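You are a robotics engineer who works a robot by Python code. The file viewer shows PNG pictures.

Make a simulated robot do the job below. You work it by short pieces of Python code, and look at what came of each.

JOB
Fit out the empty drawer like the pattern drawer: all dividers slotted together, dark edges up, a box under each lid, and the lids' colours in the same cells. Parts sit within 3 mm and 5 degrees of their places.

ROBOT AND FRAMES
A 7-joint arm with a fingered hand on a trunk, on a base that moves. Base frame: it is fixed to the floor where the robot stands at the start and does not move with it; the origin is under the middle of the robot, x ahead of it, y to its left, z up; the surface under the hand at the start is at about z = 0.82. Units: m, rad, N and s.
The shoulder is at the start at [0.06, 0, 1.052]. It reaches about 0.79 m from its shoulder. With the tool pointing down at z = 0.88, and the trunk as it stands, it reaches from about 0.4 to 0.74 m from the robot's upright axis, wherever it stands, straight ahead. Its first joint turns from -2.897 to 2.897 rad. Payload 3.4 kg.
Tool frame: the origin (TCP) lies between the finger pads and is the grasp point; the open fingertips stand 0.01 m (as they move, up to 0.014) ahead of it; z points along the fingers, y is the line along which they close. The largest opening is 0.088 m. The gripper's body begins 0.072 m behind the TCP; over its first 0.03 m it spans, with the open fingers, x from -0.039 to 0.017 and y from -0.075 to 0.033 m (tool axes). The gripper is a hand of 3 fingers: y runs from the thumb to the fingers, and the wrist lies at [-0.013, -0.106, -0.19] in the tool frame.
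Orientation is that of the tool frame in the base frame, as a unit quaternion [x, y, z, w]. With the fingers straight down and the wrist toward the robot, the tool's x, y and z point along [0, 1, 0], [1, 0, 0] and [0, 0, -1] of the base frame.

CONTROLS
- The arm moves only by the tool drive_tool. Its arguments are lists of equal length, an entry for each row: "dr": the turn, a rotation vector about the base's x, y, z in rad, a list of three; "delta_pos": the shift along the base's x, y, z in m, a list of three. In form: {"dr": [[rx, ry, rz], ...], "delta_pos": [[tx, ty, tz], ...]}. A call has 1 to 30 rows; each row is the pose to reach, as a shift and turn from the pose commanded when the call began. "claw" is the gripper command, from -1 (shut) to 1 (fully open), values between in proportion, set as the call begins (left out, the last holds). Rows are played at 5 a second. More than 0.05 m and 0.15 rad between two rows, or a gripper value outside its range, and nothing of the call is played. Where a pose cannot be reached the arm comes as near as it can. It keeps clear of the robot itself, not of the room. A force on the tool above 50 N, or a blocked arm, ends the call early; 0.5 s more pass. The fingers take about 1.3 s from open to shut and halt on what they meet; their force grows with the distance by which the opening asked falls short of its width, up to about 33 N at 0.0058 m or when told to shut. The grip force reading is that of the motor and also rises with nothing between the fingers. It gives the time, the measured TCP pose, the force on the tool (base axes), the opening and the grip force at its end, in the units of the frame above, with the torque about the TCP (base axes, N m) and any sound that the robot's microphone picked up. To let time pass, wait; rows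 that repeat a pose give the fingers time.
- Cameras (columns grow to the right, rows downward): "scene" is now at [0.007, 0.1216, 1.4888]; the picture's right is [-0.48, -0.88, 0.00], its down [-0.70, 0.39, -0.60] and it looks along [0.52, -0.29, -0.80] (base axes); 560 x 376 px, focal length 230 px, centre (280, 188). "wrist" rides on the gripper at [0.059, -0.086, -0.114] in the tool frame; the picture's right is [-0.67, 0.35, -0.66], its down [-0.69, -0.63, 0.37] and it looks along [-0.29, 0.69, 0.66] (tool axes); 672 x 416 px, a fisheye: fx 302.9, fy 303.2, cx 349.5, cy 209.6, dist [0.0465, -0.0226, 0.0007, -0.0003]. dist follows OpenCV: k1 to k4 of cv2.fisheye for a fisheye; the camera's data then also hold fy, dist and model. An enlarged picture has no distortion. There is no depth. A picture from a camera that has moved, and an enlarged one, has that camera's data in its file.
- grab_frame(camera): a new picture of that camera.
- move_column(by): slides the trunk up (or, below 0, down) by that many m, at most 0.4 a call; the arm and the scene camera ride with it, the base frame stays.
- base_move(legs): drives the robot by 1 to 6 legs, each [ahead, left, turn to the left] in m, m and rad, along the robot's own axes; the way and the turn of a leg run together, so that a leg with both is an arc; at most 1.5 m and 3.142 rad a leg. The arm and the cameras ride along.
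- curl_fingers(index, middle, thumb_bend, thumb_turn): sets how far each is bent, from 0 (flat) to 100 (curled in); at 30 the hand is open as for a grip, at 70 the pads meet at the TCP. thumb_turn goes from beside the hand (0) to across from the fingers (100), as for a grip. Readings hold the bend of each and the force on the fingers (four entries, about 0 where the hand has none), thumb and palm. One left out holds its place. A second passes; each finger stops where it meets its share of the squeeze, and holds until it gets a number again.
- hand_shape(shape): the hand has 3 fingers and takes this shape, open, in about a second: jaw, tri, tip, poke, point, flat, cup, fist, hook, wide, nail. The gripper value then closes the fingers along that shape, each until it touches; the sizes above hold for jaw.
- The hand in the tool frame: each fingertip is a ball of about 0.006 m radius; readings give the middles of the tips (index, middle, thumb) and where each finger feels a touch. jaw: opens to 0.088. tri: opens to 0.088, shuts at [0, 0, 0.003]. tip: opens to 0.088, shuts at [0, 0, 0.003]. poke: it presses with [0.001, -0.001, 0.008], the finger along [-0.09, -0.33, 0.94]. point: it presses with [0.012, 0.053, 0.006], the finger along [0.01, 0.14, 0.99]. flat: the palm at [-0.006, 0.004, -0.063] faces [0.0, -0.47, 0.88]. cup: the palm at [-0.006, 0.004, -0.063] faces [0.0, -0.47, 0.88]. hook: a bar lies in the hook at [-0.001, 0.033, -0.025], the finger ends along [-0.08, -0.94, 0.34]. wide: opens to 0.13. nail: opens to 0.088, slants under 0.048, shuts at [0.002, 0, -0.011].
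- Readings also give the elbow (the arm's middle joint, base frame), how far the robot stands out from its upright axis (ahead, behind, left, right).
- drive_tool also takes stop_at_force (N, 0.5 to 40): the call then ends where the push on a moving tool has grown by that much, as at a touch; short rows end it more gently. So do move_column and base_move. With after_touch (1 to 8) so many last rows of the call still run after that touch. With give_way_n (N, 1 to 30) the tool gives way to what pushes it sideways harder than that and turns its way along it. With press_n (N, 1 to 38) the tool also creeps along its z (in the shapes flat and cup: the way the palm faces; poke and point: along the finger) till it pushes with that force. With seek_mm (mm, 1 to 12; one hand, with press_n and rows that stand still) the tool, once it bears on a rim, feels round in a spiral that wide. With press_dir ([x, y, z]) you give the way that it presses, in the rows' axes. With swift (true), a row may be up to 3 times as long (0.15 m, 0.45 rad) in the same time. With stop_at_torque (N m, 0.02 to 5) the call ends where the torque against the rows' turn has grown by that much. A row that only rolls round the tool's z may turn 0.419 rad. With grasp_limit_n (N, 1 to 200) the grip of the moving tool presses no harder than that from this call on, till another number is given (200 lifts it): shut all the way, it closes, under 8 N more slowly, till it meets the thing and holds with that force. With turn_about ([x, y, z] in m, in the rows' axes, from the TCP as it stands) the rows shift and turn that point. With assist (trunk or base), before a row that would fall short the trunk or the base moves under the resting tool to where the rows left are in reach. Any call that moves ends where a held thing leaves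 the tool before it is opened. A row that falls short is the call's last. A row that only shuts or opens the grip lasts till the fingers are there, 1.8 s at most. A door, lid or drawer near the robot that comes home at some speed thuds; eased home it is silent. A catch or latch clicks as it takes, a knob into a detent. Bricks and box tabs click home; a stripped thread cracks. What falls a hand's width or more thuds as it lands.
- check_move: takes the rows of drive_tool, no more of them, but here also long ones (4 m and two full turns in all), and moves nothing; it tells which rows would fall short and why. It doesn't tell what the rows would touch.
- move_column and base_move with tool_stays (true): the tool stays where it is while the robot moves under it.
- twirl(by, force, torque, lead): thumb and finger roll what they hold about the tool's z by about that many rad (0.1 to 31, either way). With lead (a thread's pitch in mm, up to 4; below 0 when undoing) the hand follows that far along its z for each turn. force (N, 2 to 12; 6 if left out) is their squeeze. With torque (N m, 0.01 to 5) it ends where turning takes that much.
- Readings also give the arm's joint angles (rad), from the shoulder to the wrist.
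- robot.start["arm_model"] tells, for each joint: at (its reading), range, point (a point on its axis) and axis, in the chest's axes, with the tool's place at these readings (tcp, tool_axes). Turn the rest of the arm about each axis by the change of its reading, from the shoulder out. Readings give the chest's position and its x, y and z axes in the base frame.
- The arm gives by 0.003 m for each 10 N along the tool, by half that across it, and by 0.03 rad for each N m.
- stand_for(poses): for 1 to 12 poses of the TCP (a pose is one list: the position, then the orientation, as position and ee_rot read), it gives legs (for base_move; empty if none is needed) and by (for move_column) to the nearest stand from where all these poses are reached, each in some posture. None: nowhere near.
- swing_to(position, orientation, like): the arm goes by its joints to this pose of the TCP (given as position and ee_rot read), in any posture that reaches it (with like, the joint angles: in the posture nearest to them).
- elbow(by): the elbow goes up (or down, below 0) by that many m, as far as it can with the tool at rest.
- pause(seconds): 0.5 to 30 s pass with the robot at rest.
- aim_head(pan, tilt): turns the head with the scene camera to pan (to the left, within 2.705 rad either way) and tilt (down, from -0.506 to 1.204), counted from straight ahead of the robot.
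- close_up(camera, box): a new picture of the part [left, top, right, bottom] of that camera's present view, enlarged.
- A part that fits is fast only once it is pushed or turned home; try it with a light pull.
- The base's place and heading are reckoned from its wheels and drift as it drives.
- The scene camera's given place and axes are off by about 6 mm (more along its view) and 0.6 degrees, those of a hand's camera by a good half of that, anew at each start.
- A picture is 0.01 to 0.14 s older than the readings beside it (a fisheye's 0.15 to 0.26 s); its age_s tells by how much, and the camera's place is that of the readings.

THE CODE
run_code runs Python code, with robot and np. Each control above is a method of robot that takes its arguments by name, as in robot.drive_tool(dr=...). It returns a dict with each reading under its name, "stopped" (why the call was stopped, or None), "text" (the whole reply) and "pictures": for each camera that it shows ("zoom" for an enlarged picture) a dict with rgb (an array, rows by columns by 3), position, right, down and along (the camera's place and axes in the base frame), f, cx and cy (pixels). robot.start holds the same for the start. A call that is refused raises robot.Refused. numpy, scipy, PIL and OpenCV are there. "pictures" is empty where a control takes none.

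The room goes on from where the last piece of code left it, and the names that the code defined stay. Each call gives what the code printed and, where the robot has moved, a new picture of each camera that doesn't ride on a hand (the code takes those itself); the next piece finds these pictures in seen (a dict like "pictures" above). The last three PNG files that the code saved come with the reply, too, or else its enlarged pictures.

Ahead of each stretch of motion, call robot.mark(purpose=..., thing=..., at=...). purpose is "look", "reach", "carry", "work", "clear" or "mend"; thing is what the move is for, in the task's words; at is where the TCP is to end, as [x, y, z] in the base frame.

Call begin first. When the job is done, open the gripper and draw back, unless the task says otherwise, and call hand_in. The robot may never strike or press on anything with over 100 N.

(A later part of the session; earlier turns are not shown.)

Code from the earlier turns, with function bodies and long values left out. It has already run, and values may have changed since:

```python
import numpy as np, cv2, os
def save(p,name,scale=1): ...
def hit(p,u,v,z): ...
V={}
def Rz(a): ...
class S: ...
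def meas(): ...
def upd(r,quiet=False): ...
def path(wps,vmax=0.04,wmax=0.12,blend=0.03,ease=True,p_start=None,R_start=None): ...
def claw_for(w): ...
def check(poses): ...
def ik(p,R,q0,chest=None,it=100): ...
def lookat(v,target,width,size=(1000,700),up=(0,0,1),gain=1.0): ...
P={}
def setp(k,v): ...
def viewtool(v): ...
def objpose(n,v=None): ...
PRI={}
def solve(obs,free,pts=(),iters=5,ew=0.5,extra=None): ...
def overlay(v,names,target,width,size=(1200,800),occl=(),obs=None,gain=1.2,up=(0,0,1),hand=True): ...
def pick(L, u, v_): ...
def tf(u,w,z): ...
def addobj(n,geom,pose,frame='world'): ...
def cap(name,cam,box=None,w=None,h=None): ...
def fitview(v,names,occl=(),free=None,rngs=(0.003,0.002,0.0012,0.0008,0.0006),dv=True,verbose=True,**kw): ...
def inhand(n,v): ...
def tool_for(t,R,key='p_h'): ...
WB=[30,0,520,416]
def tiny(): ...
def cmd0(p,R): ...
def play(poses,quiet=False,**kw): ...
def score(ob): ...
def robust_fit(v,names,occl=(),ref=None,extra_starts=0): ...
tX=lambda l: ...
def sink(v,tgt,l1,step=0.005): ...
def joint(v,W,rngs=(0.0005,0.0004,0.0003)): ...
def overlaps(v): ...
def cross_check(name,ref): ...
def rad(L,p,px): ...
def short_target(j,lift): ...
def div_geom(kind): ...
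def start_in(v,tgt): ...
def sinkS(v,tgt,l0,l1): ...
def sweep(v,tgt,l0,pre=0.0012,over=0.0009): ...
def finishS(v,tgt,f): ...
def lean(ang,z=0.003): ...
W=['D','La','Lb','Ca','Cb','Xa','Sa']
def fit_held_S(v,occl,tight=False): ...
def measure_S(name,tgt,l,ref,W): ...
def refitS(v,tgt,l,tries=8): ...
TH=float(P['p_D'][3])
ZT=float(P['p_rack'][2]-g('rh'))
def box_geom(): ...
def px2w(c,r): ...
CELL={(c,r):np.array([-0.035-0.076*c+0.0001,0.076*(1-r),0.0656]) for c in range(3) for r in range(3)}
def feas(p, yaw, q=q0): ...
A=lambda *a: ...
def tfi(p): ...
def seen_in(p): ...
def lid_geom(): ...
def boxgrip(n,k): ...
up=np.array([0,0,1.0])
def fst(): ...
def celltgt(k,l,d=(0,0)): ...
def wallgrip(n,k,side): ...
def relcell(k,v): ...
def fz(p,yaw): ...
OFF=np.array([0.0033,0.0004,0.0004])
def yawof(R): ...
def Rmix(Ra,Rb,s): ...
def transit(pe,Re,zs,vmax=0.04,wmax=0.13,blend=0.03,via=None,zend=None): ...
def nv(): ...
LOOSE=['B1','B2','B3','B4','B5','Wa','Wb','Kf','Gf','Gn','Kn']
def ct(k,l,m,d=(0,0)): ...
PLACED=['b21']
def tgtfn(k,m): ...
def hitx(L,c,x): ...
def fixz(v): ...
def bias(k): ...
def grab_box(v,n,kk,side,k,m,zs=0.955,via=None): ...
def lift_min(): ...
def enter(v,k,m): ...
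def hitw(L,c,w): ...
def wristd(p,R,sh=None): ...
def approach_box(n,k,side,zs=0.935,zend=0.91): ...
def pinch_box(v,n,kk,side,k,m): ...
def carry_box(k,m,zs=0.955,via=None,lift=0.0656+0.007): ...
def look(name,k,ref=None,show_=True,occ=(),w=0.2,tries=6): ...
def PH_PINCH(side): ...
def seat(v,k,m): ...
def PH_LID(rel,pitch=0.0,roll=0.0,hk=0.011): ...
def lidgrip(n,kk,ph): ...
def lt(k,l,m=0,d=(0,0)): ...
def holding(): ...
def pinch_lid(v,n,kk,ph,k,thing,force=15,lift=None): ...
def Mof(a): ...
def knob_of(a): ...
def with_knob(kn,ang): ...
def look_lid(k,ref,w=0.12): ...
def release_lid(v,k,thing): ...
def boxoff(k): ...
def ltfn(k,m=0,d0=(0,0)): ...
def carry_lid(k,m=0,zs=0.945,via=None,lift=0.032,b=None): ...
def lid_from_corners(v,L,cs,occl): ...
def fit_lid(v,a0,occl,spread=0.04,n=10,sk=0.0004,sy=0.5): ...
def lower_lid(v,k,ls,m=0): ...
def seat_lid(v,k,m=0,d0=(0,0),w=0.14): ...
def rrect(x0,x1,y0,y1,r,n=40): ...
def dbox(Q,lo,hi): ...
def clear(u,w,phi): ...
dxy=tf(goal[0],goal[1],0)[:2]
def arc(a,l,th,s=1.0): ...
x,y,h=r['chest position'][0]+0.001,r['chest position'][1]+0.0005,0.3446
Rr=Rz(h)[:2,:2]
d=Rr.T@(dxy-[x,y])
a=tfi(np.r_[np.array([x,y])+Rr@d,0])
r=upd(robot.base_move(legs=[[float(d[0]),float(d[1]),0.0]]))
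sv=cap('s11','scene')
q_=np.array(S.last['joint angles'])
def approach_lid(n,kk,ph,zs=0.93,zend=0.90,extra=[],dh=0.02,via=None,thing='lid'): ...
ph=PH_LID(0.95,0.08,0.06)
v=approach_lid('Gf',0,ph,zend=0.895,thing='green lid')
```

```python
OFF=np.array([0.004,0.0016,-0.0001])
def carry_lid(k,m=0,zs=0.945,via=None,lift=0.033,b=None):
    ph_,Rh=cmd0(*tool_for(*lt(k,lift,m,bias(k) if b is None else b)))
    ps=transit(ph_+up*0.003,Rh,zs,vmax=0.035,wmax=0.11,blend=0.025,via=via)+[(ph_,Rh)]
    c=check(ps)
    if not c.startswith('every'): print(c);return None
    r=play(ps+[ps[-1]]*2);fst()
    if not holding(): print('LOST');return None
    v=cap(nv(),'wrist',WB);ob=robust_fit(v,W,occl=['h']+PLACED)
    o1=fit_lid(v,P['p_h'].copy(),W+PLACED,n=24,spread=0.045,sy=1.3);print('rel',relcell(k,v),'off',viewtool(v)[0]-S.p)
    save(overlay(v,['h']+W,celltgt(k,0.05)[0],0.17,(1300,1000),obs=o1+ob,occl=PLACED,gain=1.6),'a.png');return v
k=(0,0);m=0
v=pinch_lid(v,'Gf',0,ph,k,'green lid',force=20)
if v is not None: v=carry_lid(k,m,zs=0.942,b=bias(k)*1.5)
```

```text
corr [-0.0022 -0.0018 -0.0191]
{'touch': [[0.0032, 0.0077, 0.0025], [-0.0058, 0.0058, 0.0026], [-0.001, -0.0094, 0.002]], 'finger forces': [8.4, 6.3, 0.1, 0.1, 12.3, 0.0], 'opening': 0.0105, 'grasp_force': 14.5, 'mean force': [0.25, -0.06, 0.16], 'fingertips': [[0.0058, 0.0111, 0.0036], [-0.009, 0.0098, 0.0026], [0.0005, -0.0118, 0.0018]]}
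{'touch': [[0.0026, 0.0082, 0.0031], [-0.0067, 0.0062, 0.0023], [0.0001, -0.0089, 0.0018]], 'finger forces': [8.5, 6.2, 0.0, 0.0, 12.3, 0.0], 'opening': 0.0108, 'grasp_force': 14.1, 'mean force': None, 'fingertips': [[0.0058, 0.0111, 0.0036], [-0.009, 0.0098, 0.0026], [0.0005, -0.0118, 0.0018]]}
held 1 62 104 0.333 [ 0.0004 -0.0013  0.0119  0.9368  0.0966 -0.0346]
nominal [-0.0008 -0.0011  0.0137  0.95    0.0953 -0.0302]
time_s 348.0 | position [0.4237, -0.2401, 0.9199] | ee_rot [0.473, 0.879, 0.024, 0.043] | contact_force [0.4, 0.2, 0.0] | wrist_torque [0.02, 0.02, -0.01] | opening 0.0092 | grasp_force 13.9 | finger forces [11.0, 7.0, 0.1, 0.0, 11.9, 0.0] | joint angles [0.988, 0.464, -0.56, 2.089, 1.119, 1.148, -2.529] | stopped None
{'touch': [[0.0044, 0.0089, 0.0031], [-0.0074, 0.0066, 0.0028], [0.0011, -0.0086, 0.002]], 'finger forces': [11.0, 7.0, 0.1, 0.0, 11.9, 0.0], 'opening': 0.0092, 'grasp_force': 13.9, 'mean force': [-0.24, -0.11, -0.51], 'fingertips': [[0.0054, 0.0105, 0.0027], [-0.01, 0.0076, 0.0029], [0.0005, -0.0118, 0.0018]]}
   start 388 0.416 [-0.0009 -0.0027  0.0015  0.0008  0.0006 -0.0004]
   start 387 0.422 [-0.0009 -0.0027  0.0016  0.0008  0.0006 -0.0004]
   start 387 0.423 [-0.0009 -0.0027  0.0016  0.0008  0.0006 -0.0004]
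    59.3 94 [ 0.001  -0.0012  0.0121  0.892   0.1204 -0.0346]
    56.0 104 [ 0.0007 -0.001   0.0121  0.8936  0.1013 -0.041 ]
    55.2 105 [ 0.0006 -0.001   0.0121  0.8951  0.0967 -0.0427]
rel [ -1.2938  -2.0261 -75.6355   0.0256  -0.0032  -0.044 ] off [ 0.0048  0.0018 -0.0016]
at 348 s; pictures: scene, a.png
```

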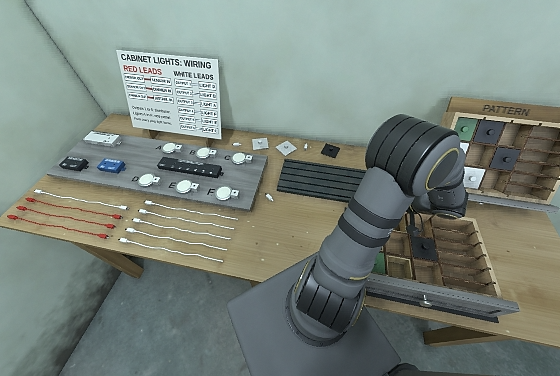

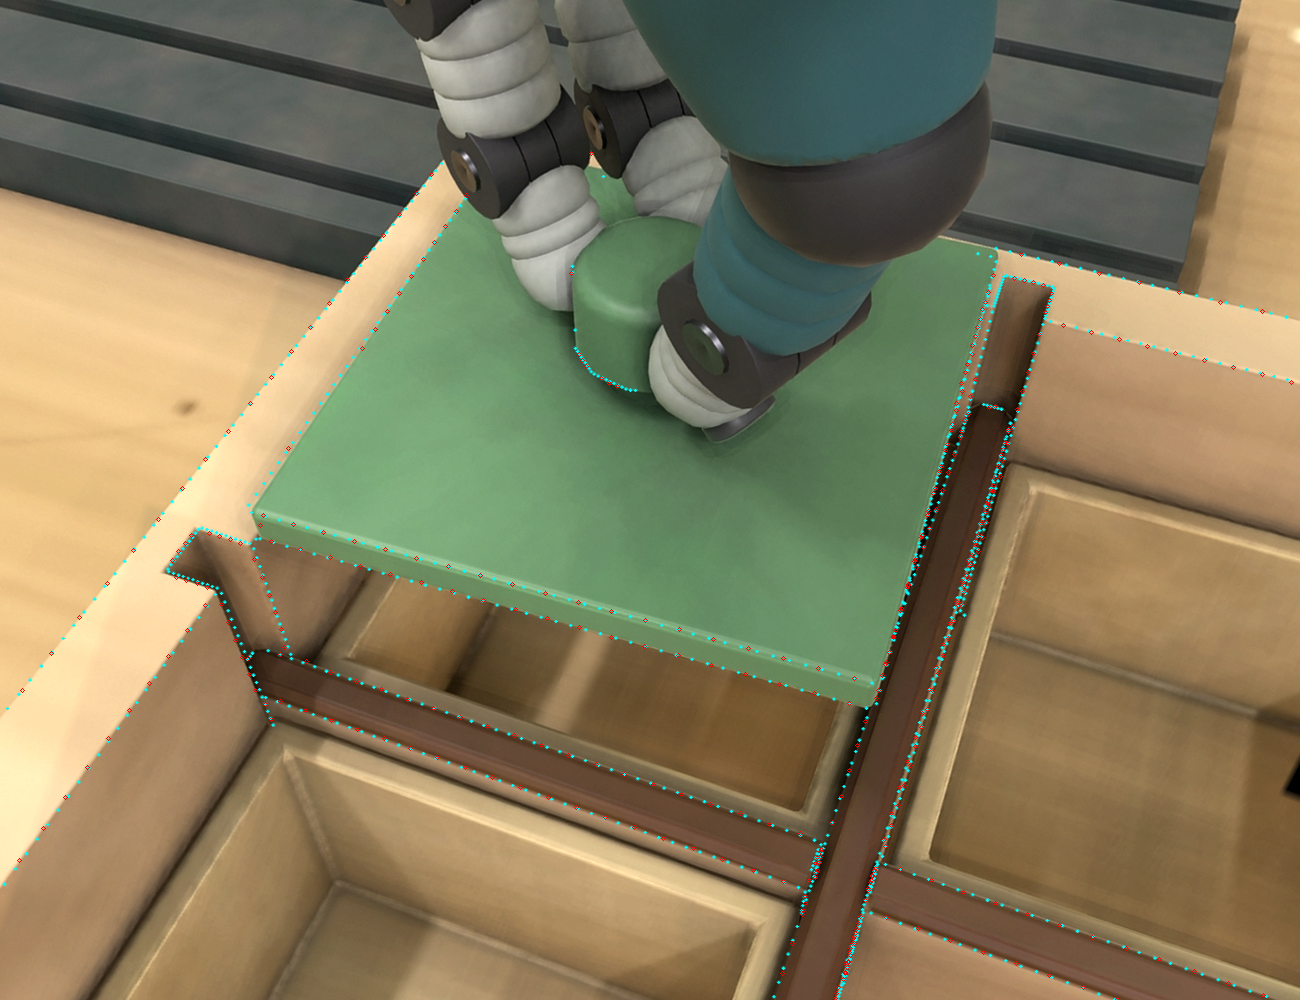

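```python
def refit_boxes(v,names):
    for n in names: P['p_'+n][2]=0.0656;P['p_'+n][4:]=0
    occ=['h']+W+[x for x in PLACED if x not in names]
    fitview(v,names,occl=occ,free={'p_'+n:[0.0005,0.0005,0,0.01,0,0] for n in names},dv=False,rngs=(0.0008,0.0005),verbose=False,thr=2.5)
    for n in names: print(n,((P['p_'+n][:2]-CELL[(int(n[1]),int(n[2]))][:2])*1000).round(2),P['p_'+n][3].round(3),S.sd['p_'+n][:2]*1000)
refit_boxes(v,['b00','b01','b10'])
def look_lid(k,ref,w=0.12):
    v=cap(nv(),'wrist',WB);ob=robust_fit(v,W,occl=['h']+PLACED,ref=ref)
    a0=P['p_h'].copy();print('unslipped',relcell(k,v))
    o1=fit_lid(v,a0,W+PLACED,n=6,spread=0.02);print('rel',relcell(k,v),'off',viewtool(v)[0]-S.p)
    save(overlay(v,['h'],celltgt(k,0.05)[0],w,(1300,1000),obs=o1,occl=W+PLACED,gain=1.8),'a.png');return v
P['p_h'][:]=[0.0008,-0.0011,0.0121,0.893,0.108,-0.039]
v=lower_lid(v,k,[0.028,0.025,0.020,0.015,0.010,0.0055,0.0055,0.0055])
```

```text
b00 [-0.57 -0.52] -0.003 [0.0811 0.1063]
b01 [-0.32  0.18] -0.003 [0.0504 0.0467]
b10 [-0.85 -0.6 ] -0.002 [0.0688 0.0848]
time_s 349.9 | position [0.4254, -0.2407, 0.8942] | ee_rot [0.488, 0.871, 0.026, 0.052] | contact_force [-0.8, 0.5, -0.8] | wrist_torque [0.02, -0.01, -0.01] | opening 0.0102 | grasp_force 14.0 | finger forces [10.3, 6.2, 0.0, 0.0, 11.5, 0.0] | joint angles [1.021, 0.534, -0.524, 2.107, 1.216, 1.114, -2.615] | stopped None
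   start 259 0.524 [ 0.0002 -0.0035  0.0003  0.0009 -0.0008  0.0001]
   start 261 0.52 [ 0.0002 -0.0035  0.0003  0.0009 -0.0008  0.0001]
   start 261 0.52 [ 0.0002 -0.0035  0.0003  0.0009 -0.0008  0.0001]
unslipped [ -0.3511  -0.2365 -50.2201  -0.0032  -0.003   -0.0073]
    63.2 105 [ 0.0011 -0.0013  0.0121  0.8992  0.1216 -0.0385]
    62.0 104 [ 0.0011 -0.0013  0.0121  0.8993  0.1197 -0.0389]
    57.7 105 [ 0.0007 -0.001   0.0121  0.9002  0.0971 -0.0428]
rel [ -0.35    -0.5808 -50.2031   0.0106  -0.0018  -0.0014] off [ 0.0049  0.0019 -0.0013]
at 350 s; pictures: scene, a.png
```

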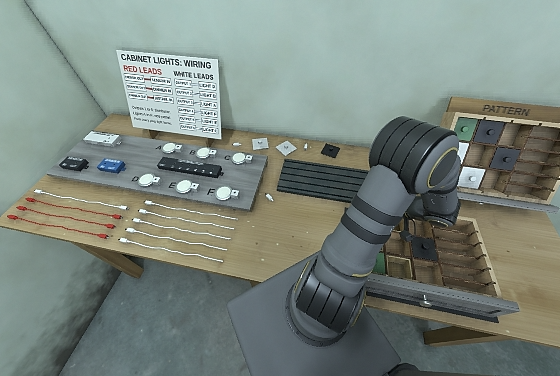

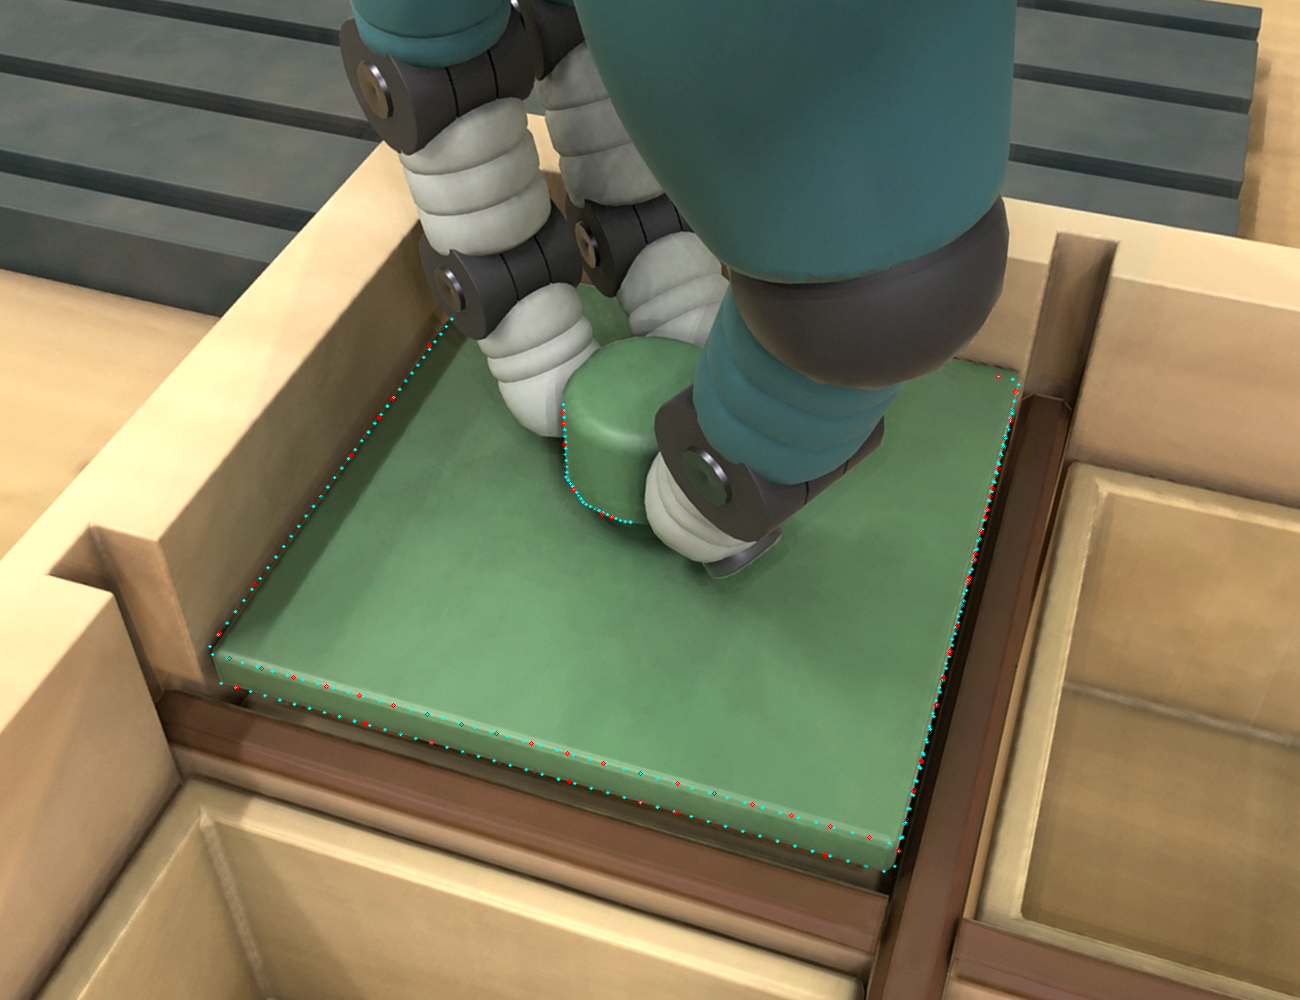

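```python
P['p_h'][:]=[0.00095,-0.0012,0.0121,0.899,0.112,-0.04]
v,ok=seat_lid(v,k);print(ok)
```

```text
time_s 351.9 | position [0.4256, -0.2393, 0.8884] | ee_rot [0.493, 0.868, 0.029, 0.051] | contact_force [0.2, 0.9, 4.1] | wrist_torque [-0.03, 0.01, 0.02] | opening 0.0103 | grasp_force 19.9 | finger forces [15.7, 11.5, 0.1, 0.1, 17.9, 0.0] | joint angles [1.033, 0.555, -0.517, 2.101, 1.234, 1.115, -2.625] | stopped None
{'touch': [[0.0033, 0.009, 0.0023], [-0.0065, 0.0055, 0.0033], [-0.0005, -0.0076, 0.0017]], 'finger forces': [15.7, 11.5, 0.1, 0.1, 17.9, 0.0], 'opening': 0.0103, 'grasp_force': 19.9, 'mean force': [-0.13, 0.9, 4.16], 'fingertips': [[0.0044, 0.0107, 0.0028], [-0.0103, 0.008, 0.0032], [0.0009, -0.011, 0.0017]]}
   start 257 0.471 [-0.0017 -0.002   0.0002  0.0015  0.0001  0.0001]
   start 256 0.472 [-0.0017 -0.002   0.0002  0.0015  0.0001  0.0001]
   start 256 0.471 [-0.0017 -0.002   0.0002  0.0015  0.0001  0.0001]
unslipped [ -0.4228  -0.7151 -44.0105   0.001    0.0052   0.0083]
    64.0 83 [ 0.001  -0.0014  0.0121  0.8828  0.0938 -0.0296]
    64.0 83 [ 0.001  -0.0014  0.012   0.8828  0.0938 -0.0296]
    52.7 78 [ 0.0007 -0.0011  0.0118  0.8825  0.1152 -0.0321]
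rel [ -0.5418  -0.942  -44.0299  -0.0179   0.0139  -0.008 ] off [ 0.0045  0.0019 -0.0004]
True
at 352 s; pictures: scene, a.png
```

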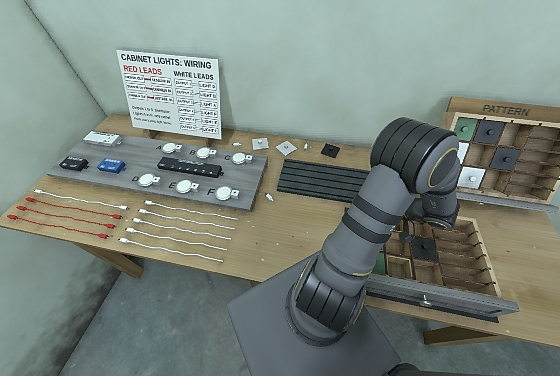

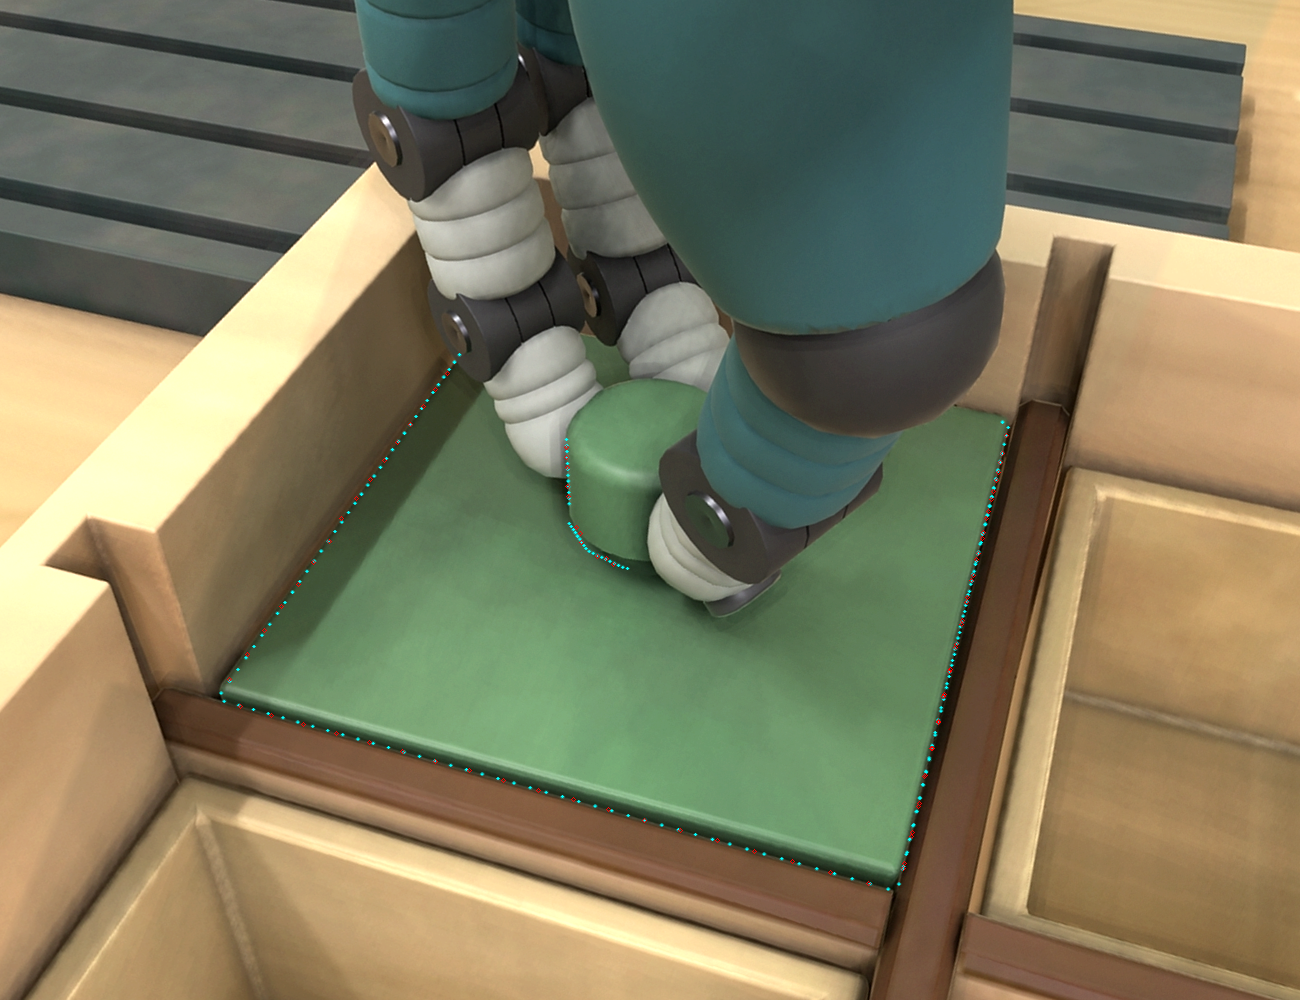

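```python
def corner_check(v,k,cs,w=0.14):
    L=lookat(v,celltgt(k,0.05)[0],w,(1300,1000));a_=0.0338
    pts=[(v,'h',lambda c=c:[c[0]*a_,c[1]*a_,0.0003],pick(L,*A(*px)),0.0003) for c,px in cs]
    kn=knob_of(P['p_h']);print(solve([],{'p_h':[0.003]*3+[0.2]*3},pts,iters=8,extra=lambda:(knob_of(P['p_h'])-kn)/0.0007),P['p_h'],relcell(k,v))
P['p_h'][:]=[0.00095,-0.0012,0.0121,0.899,0.112,-0.04]
corner_check(v,k,[((1,-1),(226,682)),((-1,-1),(897,866)),((-1,1),(1008,419))])
t,R=objpose('D')
ims2=[lookat(v,t+R@(CELL[k]+[c[0]*0.034,c[1]*0.034,-0.045]),0.03,(600,600),gain=2.0)['rgb'] for c in [(1,-1),(-1,-1),(-1,1)]]
save(np.hstack(ims2),'a.png')
```

```text
(9, 0.3748618169462902, 0.8888888888888888) [ 0.0008 -0.0012  0.0117  0.8843  0.1272 -0.0738] [ -0.5624  -0.6139 -44.3819   0.0155  -0.0303  -0.0048]
at 352 s; pictures: a.png
```

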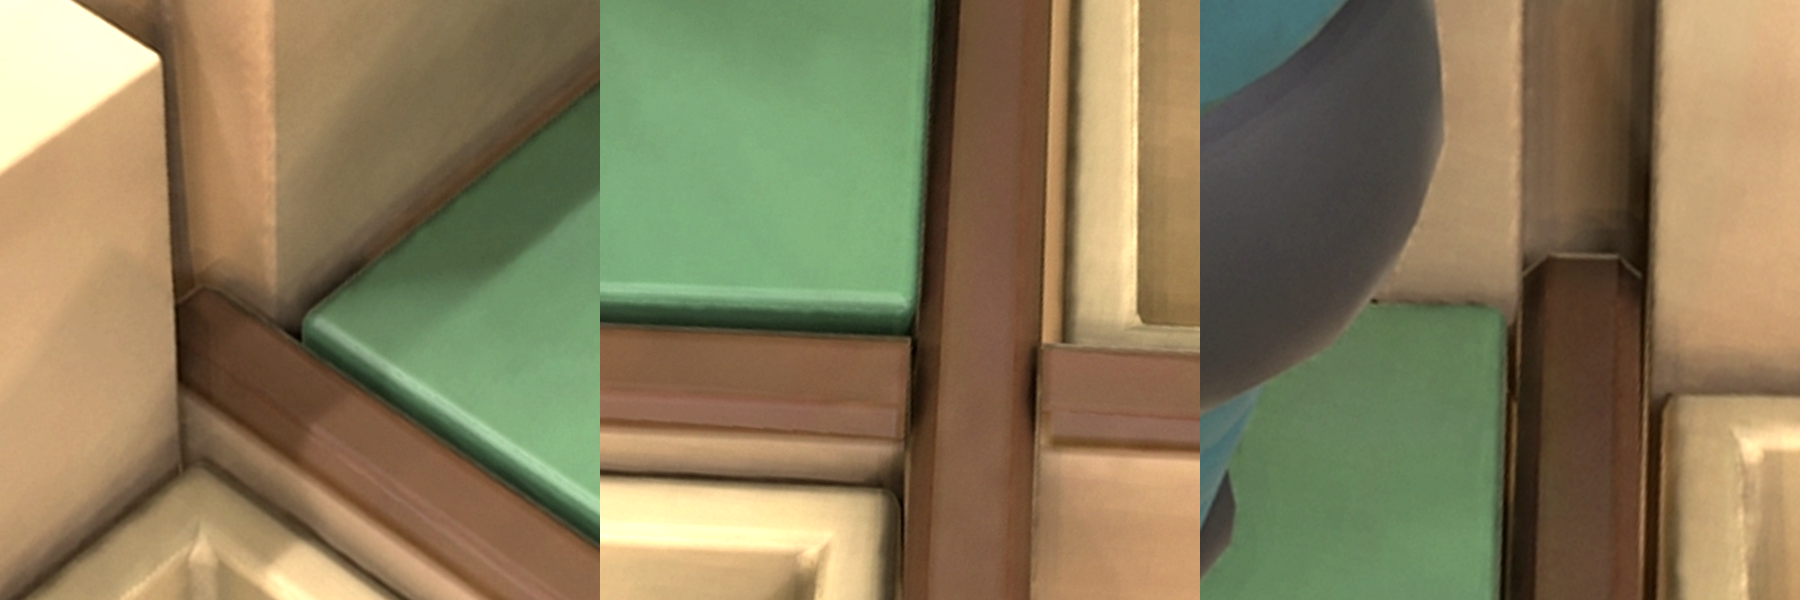

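```python
def release_lid(v,k,thing):
    robot.mark(purpose='clear',thing=thing,at=[float(x) for x in S.p+up*0.025])
    r=play([(S.p,S.R),(S.p+up*0.001,S.R),(S.p+up*0.011,S.R),(S.p+up*0.022,S.R),(S.p+up*0.025,S.R)],claw=claw_for(0.024),quiet=True);print(r['text'][-40:],r['contact_force'])
    v2=cap(nv(),'wrist',WB);n='l%d%d'%k
    addobj(n,lid_geom,[*(CELL[k]-[0,0,0.0443]),0,0,0],'D');PLACED.append(n)
    ob=robust_fit(v2,W,occl=PLACED)
    o1=fitview(v2,[n],occl=W,free={'p_'+n:[0.001,0.001,0.002,0.02,0.02,0.02]},dv=False,rngs=(0.0008,0.0006,0.0005),thr=2.5);print((P['p_'+n][:3]-CELL[k])*1000)
    save(overlay(v2,[n],celltgt(k,0.045)[0],0.14,(1100,900),obs=o1,occl=W,gain=1.6),'b.png');return v2
v=release_lid(v,k,'green lid')
OFF=np.array([0.0046,0.0019,-0.0005])
a=P['p_l00']
if abs(a[2]-0.0212)<0.0013 and np.abs(a[4:]).max()<0.03:
    ph=PH_LID(-0.06,0.06,0.0)
    v=approach_lid('Kf',0,ph,zs=0.925,zend=0.895,thing='dark lid')
```

```text
3, 1.0]]
head pan, tilt: [-0.501, 0.932] [0.6, -0.1, 1.1]
   start 218 0.347 [-0.0012 -0.0005  0.0003  0.0006 -0.0001  0.001 ]
   start 263 0.535 [-0.0007 -0.0016 -0.0001  0.0004 -0.0001 -0.0028]
   start 263 0.534 [-0.0007 -0.0016 -0.0001  0.0004 -0.0001 -0.0028]
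w117 (105, 0.2507340798277338, 0.9904761904761905) {'l00': 105}
p_l00      [-0.0353  0.0754  0.0207 -0.0048 -0.0018 -0.0019] +- [0.0001 0.0002 0.0002 0.0024 0.0038 0.0043]
[ -0.3994  -0.5854 -44.8741]
14 yaw -0.6845568876819244 wrist 0.5470980874759933 every row is in reach
fingertips at the last pose, as now bent (base frame): [[0.816, -0.225, 0.88], [0.807, -0.235, 0.88], [0.784, -0.205, 0.878]]
time_s 357.6 | position [0.7993, -0.2171, 0.8627] | ee_rot [0.903, 0.429, 0.013, 0.03] | contact_force [-0.7, 0.2, -0.3] | wrist_torque [-0.01, -0.02, 0.0] | opening 0.0285 | grasp_force 0.0 | finger forces [0.0, 0.1, 0.0, 0.0, 0.0, 0.0] | joint angles [0.253, 1.391, -0.965, 0.895, 0.986, 0.532, 0.056] | stopped None
   start 73 0.275 [-0.0008 -0.0018  0.0001  0.0004  0.0012  0.001 ]
   start 73 0.268 [-0.0007 -0.0018  0.0001  0.0004  0.0012  0.001 ]
   start 73 0.268 [-0.0007 -0.0018  0.0001  0.0004  0.0012  0.001 ]
w118 (155, 0.21218892880798587, 1.0) {'Kf': 122, 'Wb': 33}
p_Kf       [ 0.7986 -0.2171  0.8284 -0.6245  0.0007 -0.0001] +- [0.0004 0.0003 0.0002 0.0031 0.0018 0.0019]
dv_w118    [-0.0006 -0.0015  0.0002  0.0007  0.0013  0.0011] +- [0.0022 0.0023 0.0023 0.0004 0.0005 0.0004]
off [0.0055 0.0019 0.0001] [-0.0018 -0.0029  0.0342 -0.0587  0.0662  0.003 ]
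at 358 s; pictures: scene, b.png, a.png
```

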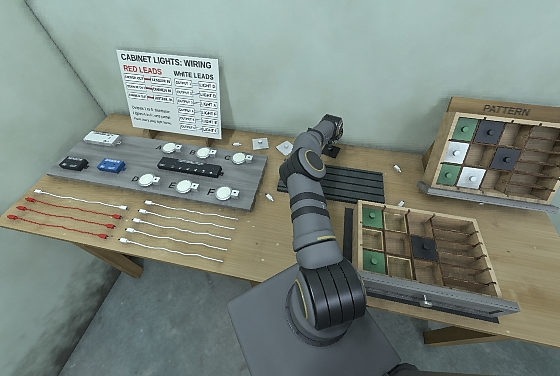

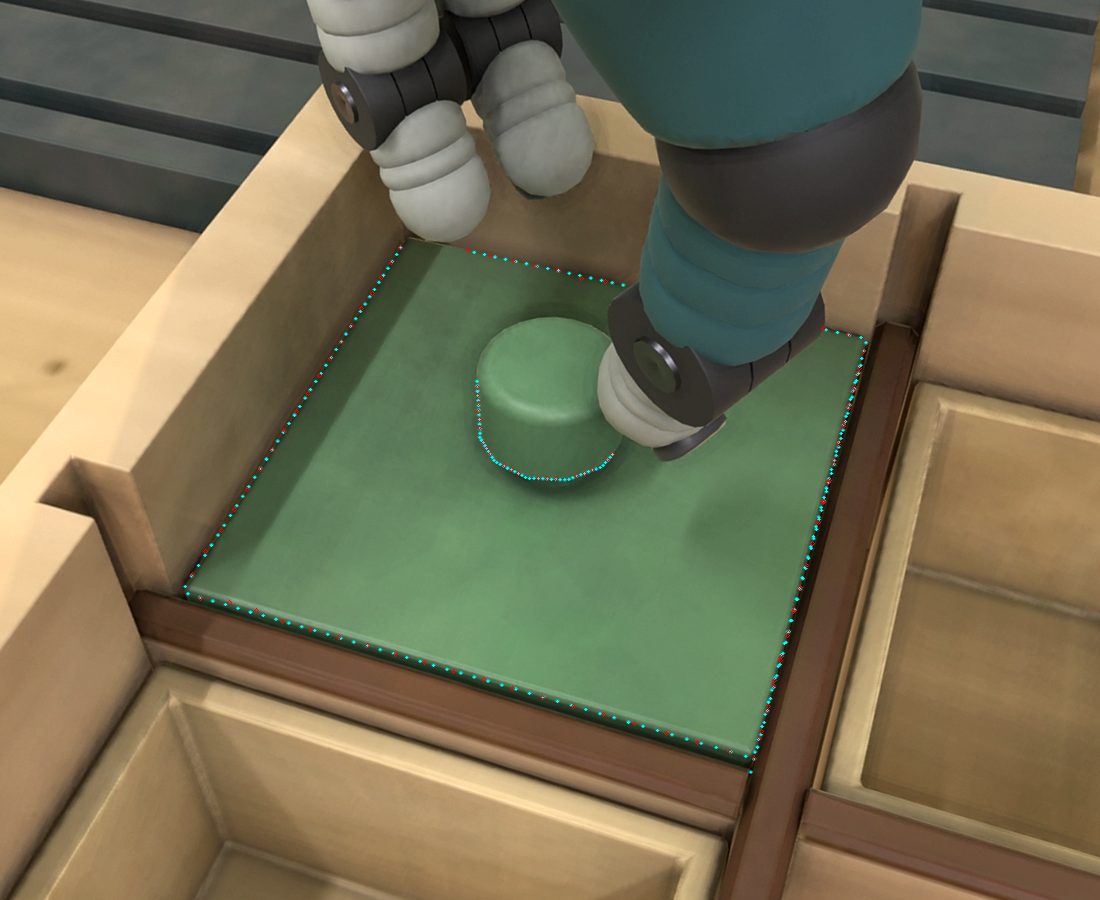

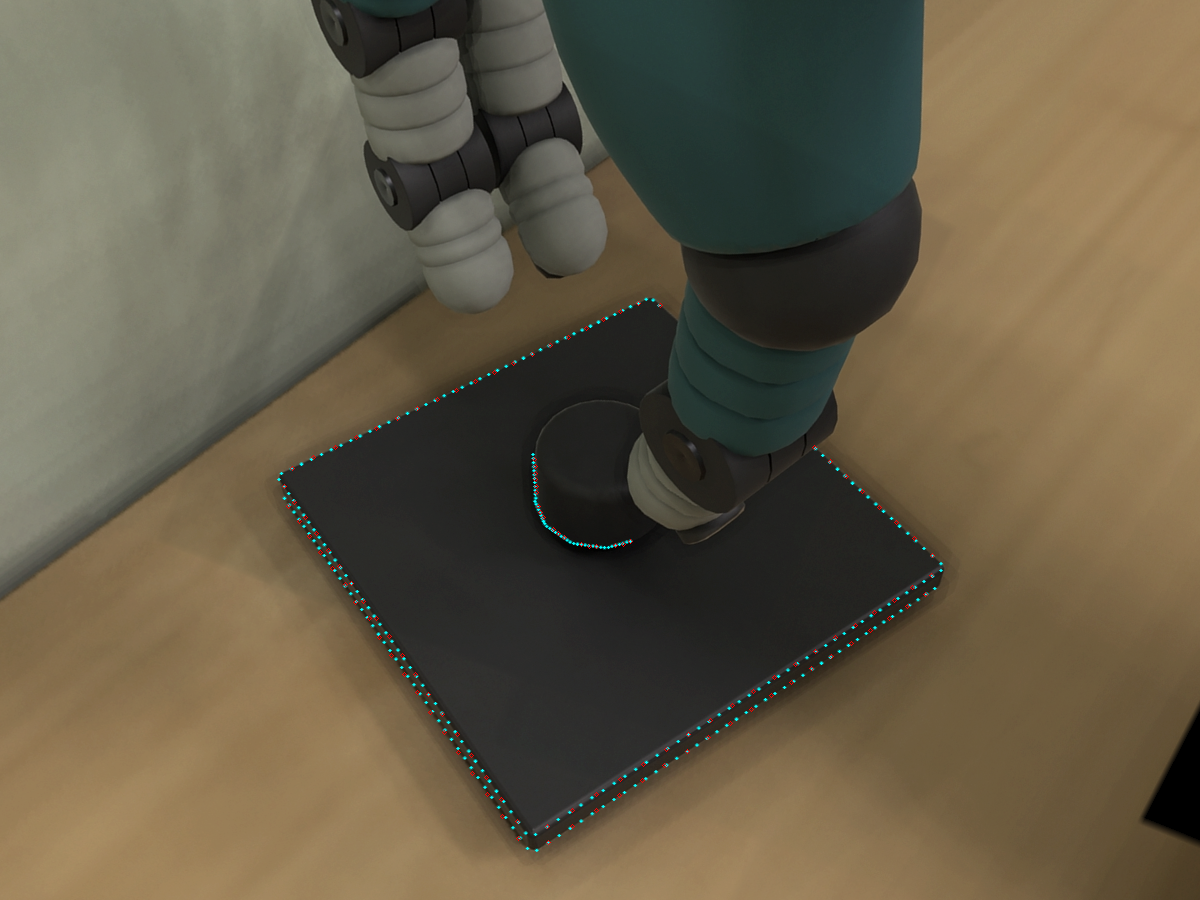

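```python
k=(1,0);m=1
v=pinch_lid(v,'Kf',0,ph,k,'dark lid',force=20)
if v is not None: v=carry_lid(k,m,zs=0.942,b=bias(k)*1.5,lift=0.034)
```

```text
corr [-0.0007  0.0002 -0.0206]
{'touch': [[0.0041, 0.0085, 0.003], [-0.0079, 0.009, 0.0029], [-0.0003, -0.006, 0.0022]], 'finger forces': [11.5, 9.1, 0.0, 0.0, 16.9, 0.0], 'opening': 0.0097, 'grasp_force': 14.1, 'mean force': [0.07, 0.04, 0.35], 'fingertips': [[0.006, 0.0112, 0.0029], [-0.0095, 0.0115, 0.0029], [0.0002, -0.0097, 0.002]]}
{'touch': [[0.0028, 0.0084, 0.0036], [-0.008, 0.0083, 0.0029], [-0.0011, -0.0059, 0.0023]], 'finger forces': [10.3, 8.0, 0.0, 0.0, 13.1, 0.1], 'opening': 0.0097, 'grasp_force': 14.3, 'mean force': None, 'fingertips': [[0.005, 0.0118, 0.0032], [-0.0099, 0.0117, 0.0034], [0.0002, -0.0097, 0.002]]}
held 1 67 97 0.289 [-0.0025  0.0015  0.0117 -0.013   0.0629 -0.0222]
nominal [-0.0015 -0.0009  0.0138 -0.06    0.0599  0.0036]
time_s 366.5 | position [0.3956, -0.3103, 0.9213] | ee_rot [0.181, 0.983, 0.032, -0.005] | contact_force [-0.9, -0.4, -0.1] | wrist_torque [-0.03, 0.03, 0.02] | opening 0.0084 | grasp_force 14.3 | finger forces [8.1, 7.9, 0.0, 0.0, 12.7, 0.1] | joint angles [1.14, 0.848, -0.538, 1.443, 0.77, 1.632, -2.73] | stopped None
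{'touch': [[0.0037, 0.0067, 0.0024], [-0.0084, 0.0088, 0.0034], [-0.0021, -0.0067, 0.002]], 'finger forces': [8.1, 7.9, 0.0, 0.0, 12.7, 0.1], 'opening': 0.0084, 'grasp_force': 14.3, 'mean force': [0.13, -0.05, 0.3], 'fingertips': [[0.0057, 0.0102, 0.0033], [-0.0088, 0.0116, 0.0027], [-0.0011, -0.0113, 0.0033]]}
   start 488 0.544 [-0.0007 -0.0013  0.0021 -0.0002  0.0001 -0.    ]
   start 488 0.546 [-0.0007 -0.0013  0.0021 -0.0002  0.0001 -0.    ]
   start 486 0.549 [-0.0007 -0.0013  0.0021 -0.0002  0.0001 -0.    ]
    43.4 85 [-0.0026  0.0011  0.0118 -0.011   0.0353 -0.0336]
    42.3 84 [-0.0039  0.001   0.0116 -0.0404  0.0299 -0.0188]
    41.9 83 [-0.0039  0.0009  0.0115 -0.0402  0.0297 -0.0179]
rel [ -0.3744  -2.6961 -77.0815  -0.0119   0.0264   0.0021] off [ 0.0041  0.0021 -0.0016]
at 366 s; pictures: scene, a.png
```

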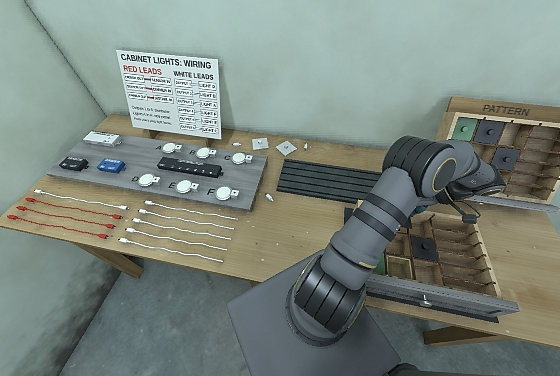

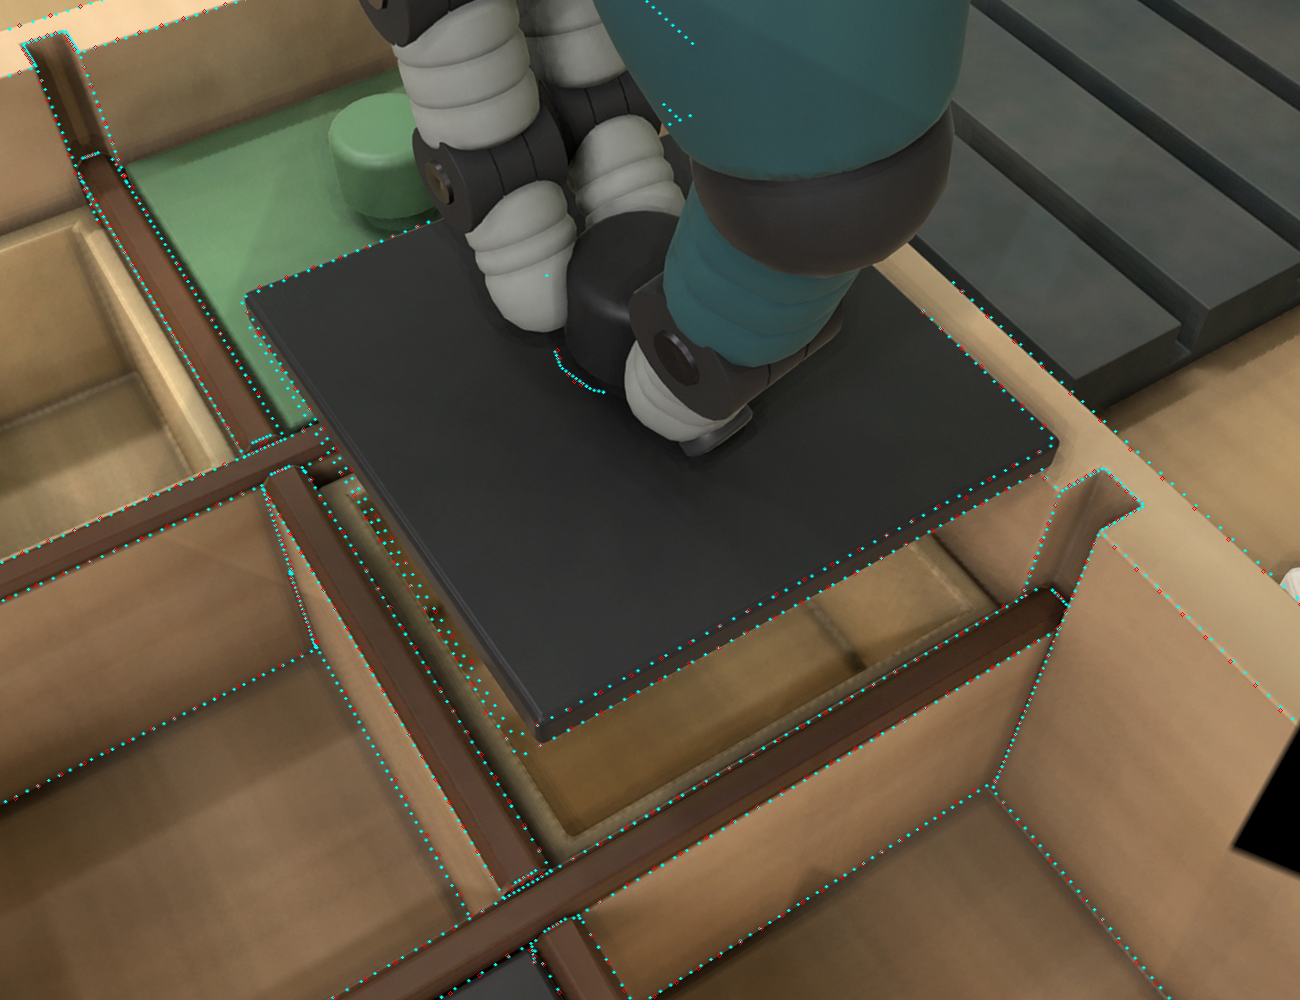

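```python
L=lookat(v,celltgt(k,0.05)[0],0.17,(1300,1000))
def lid_from_corners(v,L,cs,occl):
    a_=0.034;kn=knob_of(P['p_h'])
    pts=[(v,'h',lambda c=c:[c[0]*a_,c[1]*a_,0.0003],pick(L,*A(*px)),0.0004) for c,px in cs]
    print(solve([],{'p_h':[0.003]*3+[0.2]*3},pts,iters=8,extra=lambda:(knob_of(P['p_h'])-kn)/0.002),P['p_h'])
    return fit_lid(v,P['p_h'].copy(),occl,n=1,spread=0.01,sk=0.001)
o1=lid_from_corners(v,L,[((1,1),(246,294)),((1,-1),(540,720)),((-1,-1),(1058,440))],W+PLACED)
print('rel',relcell(k,v),knob_of(P['p_h']))
refit_boxes(v,['b10'])
save(overlay(v,['h'],celltgt(k,0.07)[0],0.14,(1100,900),obs=o1,occl=PLACED,gain=1.8),'b.png')
if score(o1)>55: v=lower_lid(v,k,[0.028,0.025,0.020,0.015,0.010,0.0055,0.0055,0.0055],m)
```

```text
(9, 0.265640618913464, 1.0) [-0.0038  0.0011  0.0117 -0.0355  0.0473  0.0234]
    51.0 96 [-0.0038  0.0011  0.012  -0.0407  0.0462  0.0309]
rel [ -0.4453  -1.4943 -76.8675   0.0509   0.0154  -0.0297] [-0.0042  0.0016  0.001 ]
b10 [-0.9  -0.47] -0.002 [0.0894 0.0594]
at 366 s; pictures: b.png
```

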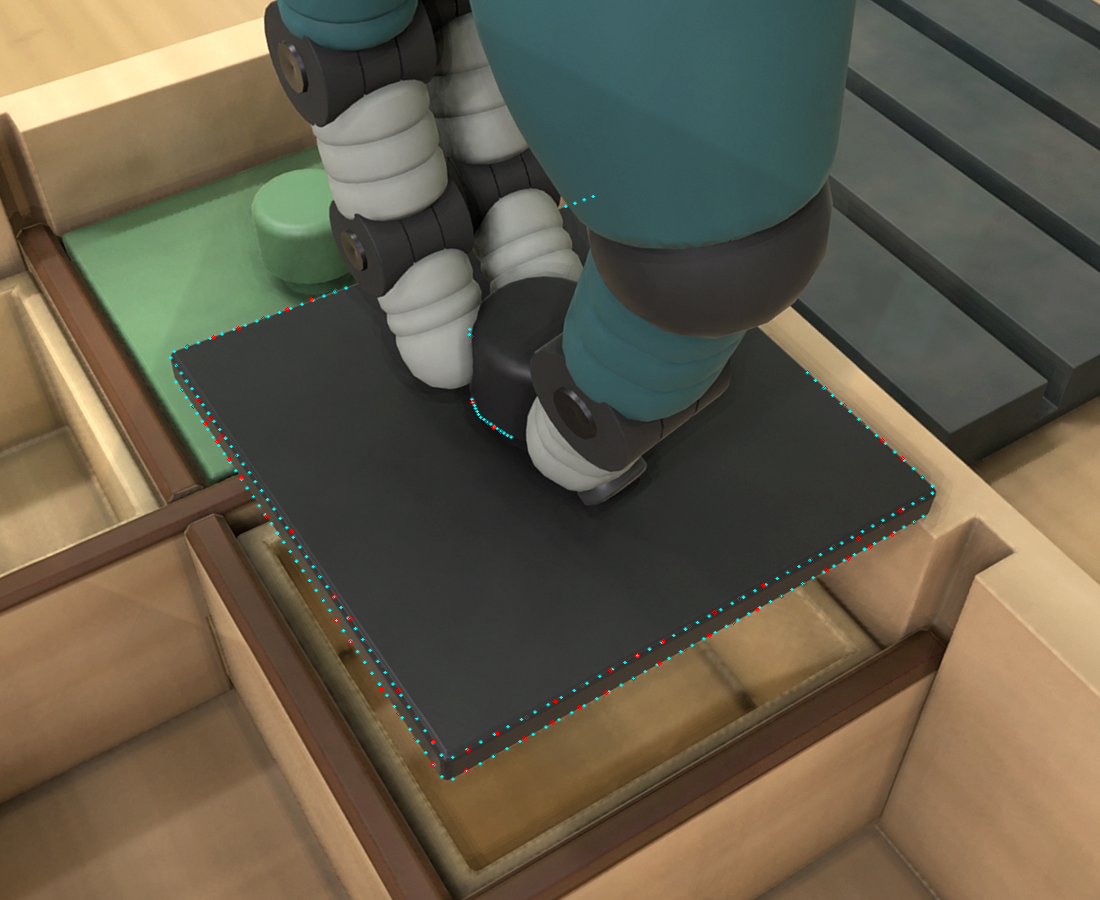

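```python
v=lower_lid(v,k,[0.028,0.025,0.020,0.015,0.010,0.0055,0.0055,0.0055],m)
```

```text
time_s 368.6 | position [0.3955, -0.3124, 0.8939] | ee_rot [0.193, 0.981, 0.021, 0.017] | contact_force [-1.9, 1.0, 0.5] | wrist_torque [-0.01, -0.02, 0.04] | opening 0.0084 | grasp_force 13.9 | finger forces [9.0, 7.7, 0.1, 0.0, 13.3, 0.1] | joint angles [1.159, 0.869, -0.513, 1.496, 0.812, 1.538, -2.789] | stopped None
   start 466 0.533 [ 0.0006  0.      0.002   0.0008 -0.0012  0.0015]
   start 466 0.529 [ 0.0006 -0.      0.0019  0.0008 -0.0012  0.0015]
   start 467 0.529 [ 0.0006 -0.      0.0019  0.0008 -0.0012  0.0015]
unslipped [ -1.3808  -0.1954 -50.3508   0.0043   0.0018  -0.0039]
    48.5 96 [-0.0035  0.0011  0.0121 -0.0161  0.0215  0.0276]
    48.5 96 [-0.0035  0.0011  0.0121 -0.0161  0.0215  0.0276]
    40.7 89 [-0.0036  0.0006  0.0121 -0.0101  0.057   0.0146]
rel [ -1.3631  -0.4848 -50.2559   0.0019   0.0271   0.0204] off [ 0.004   0.0013 -0.0012]
at 369 s; pictures: scene, a.png
```

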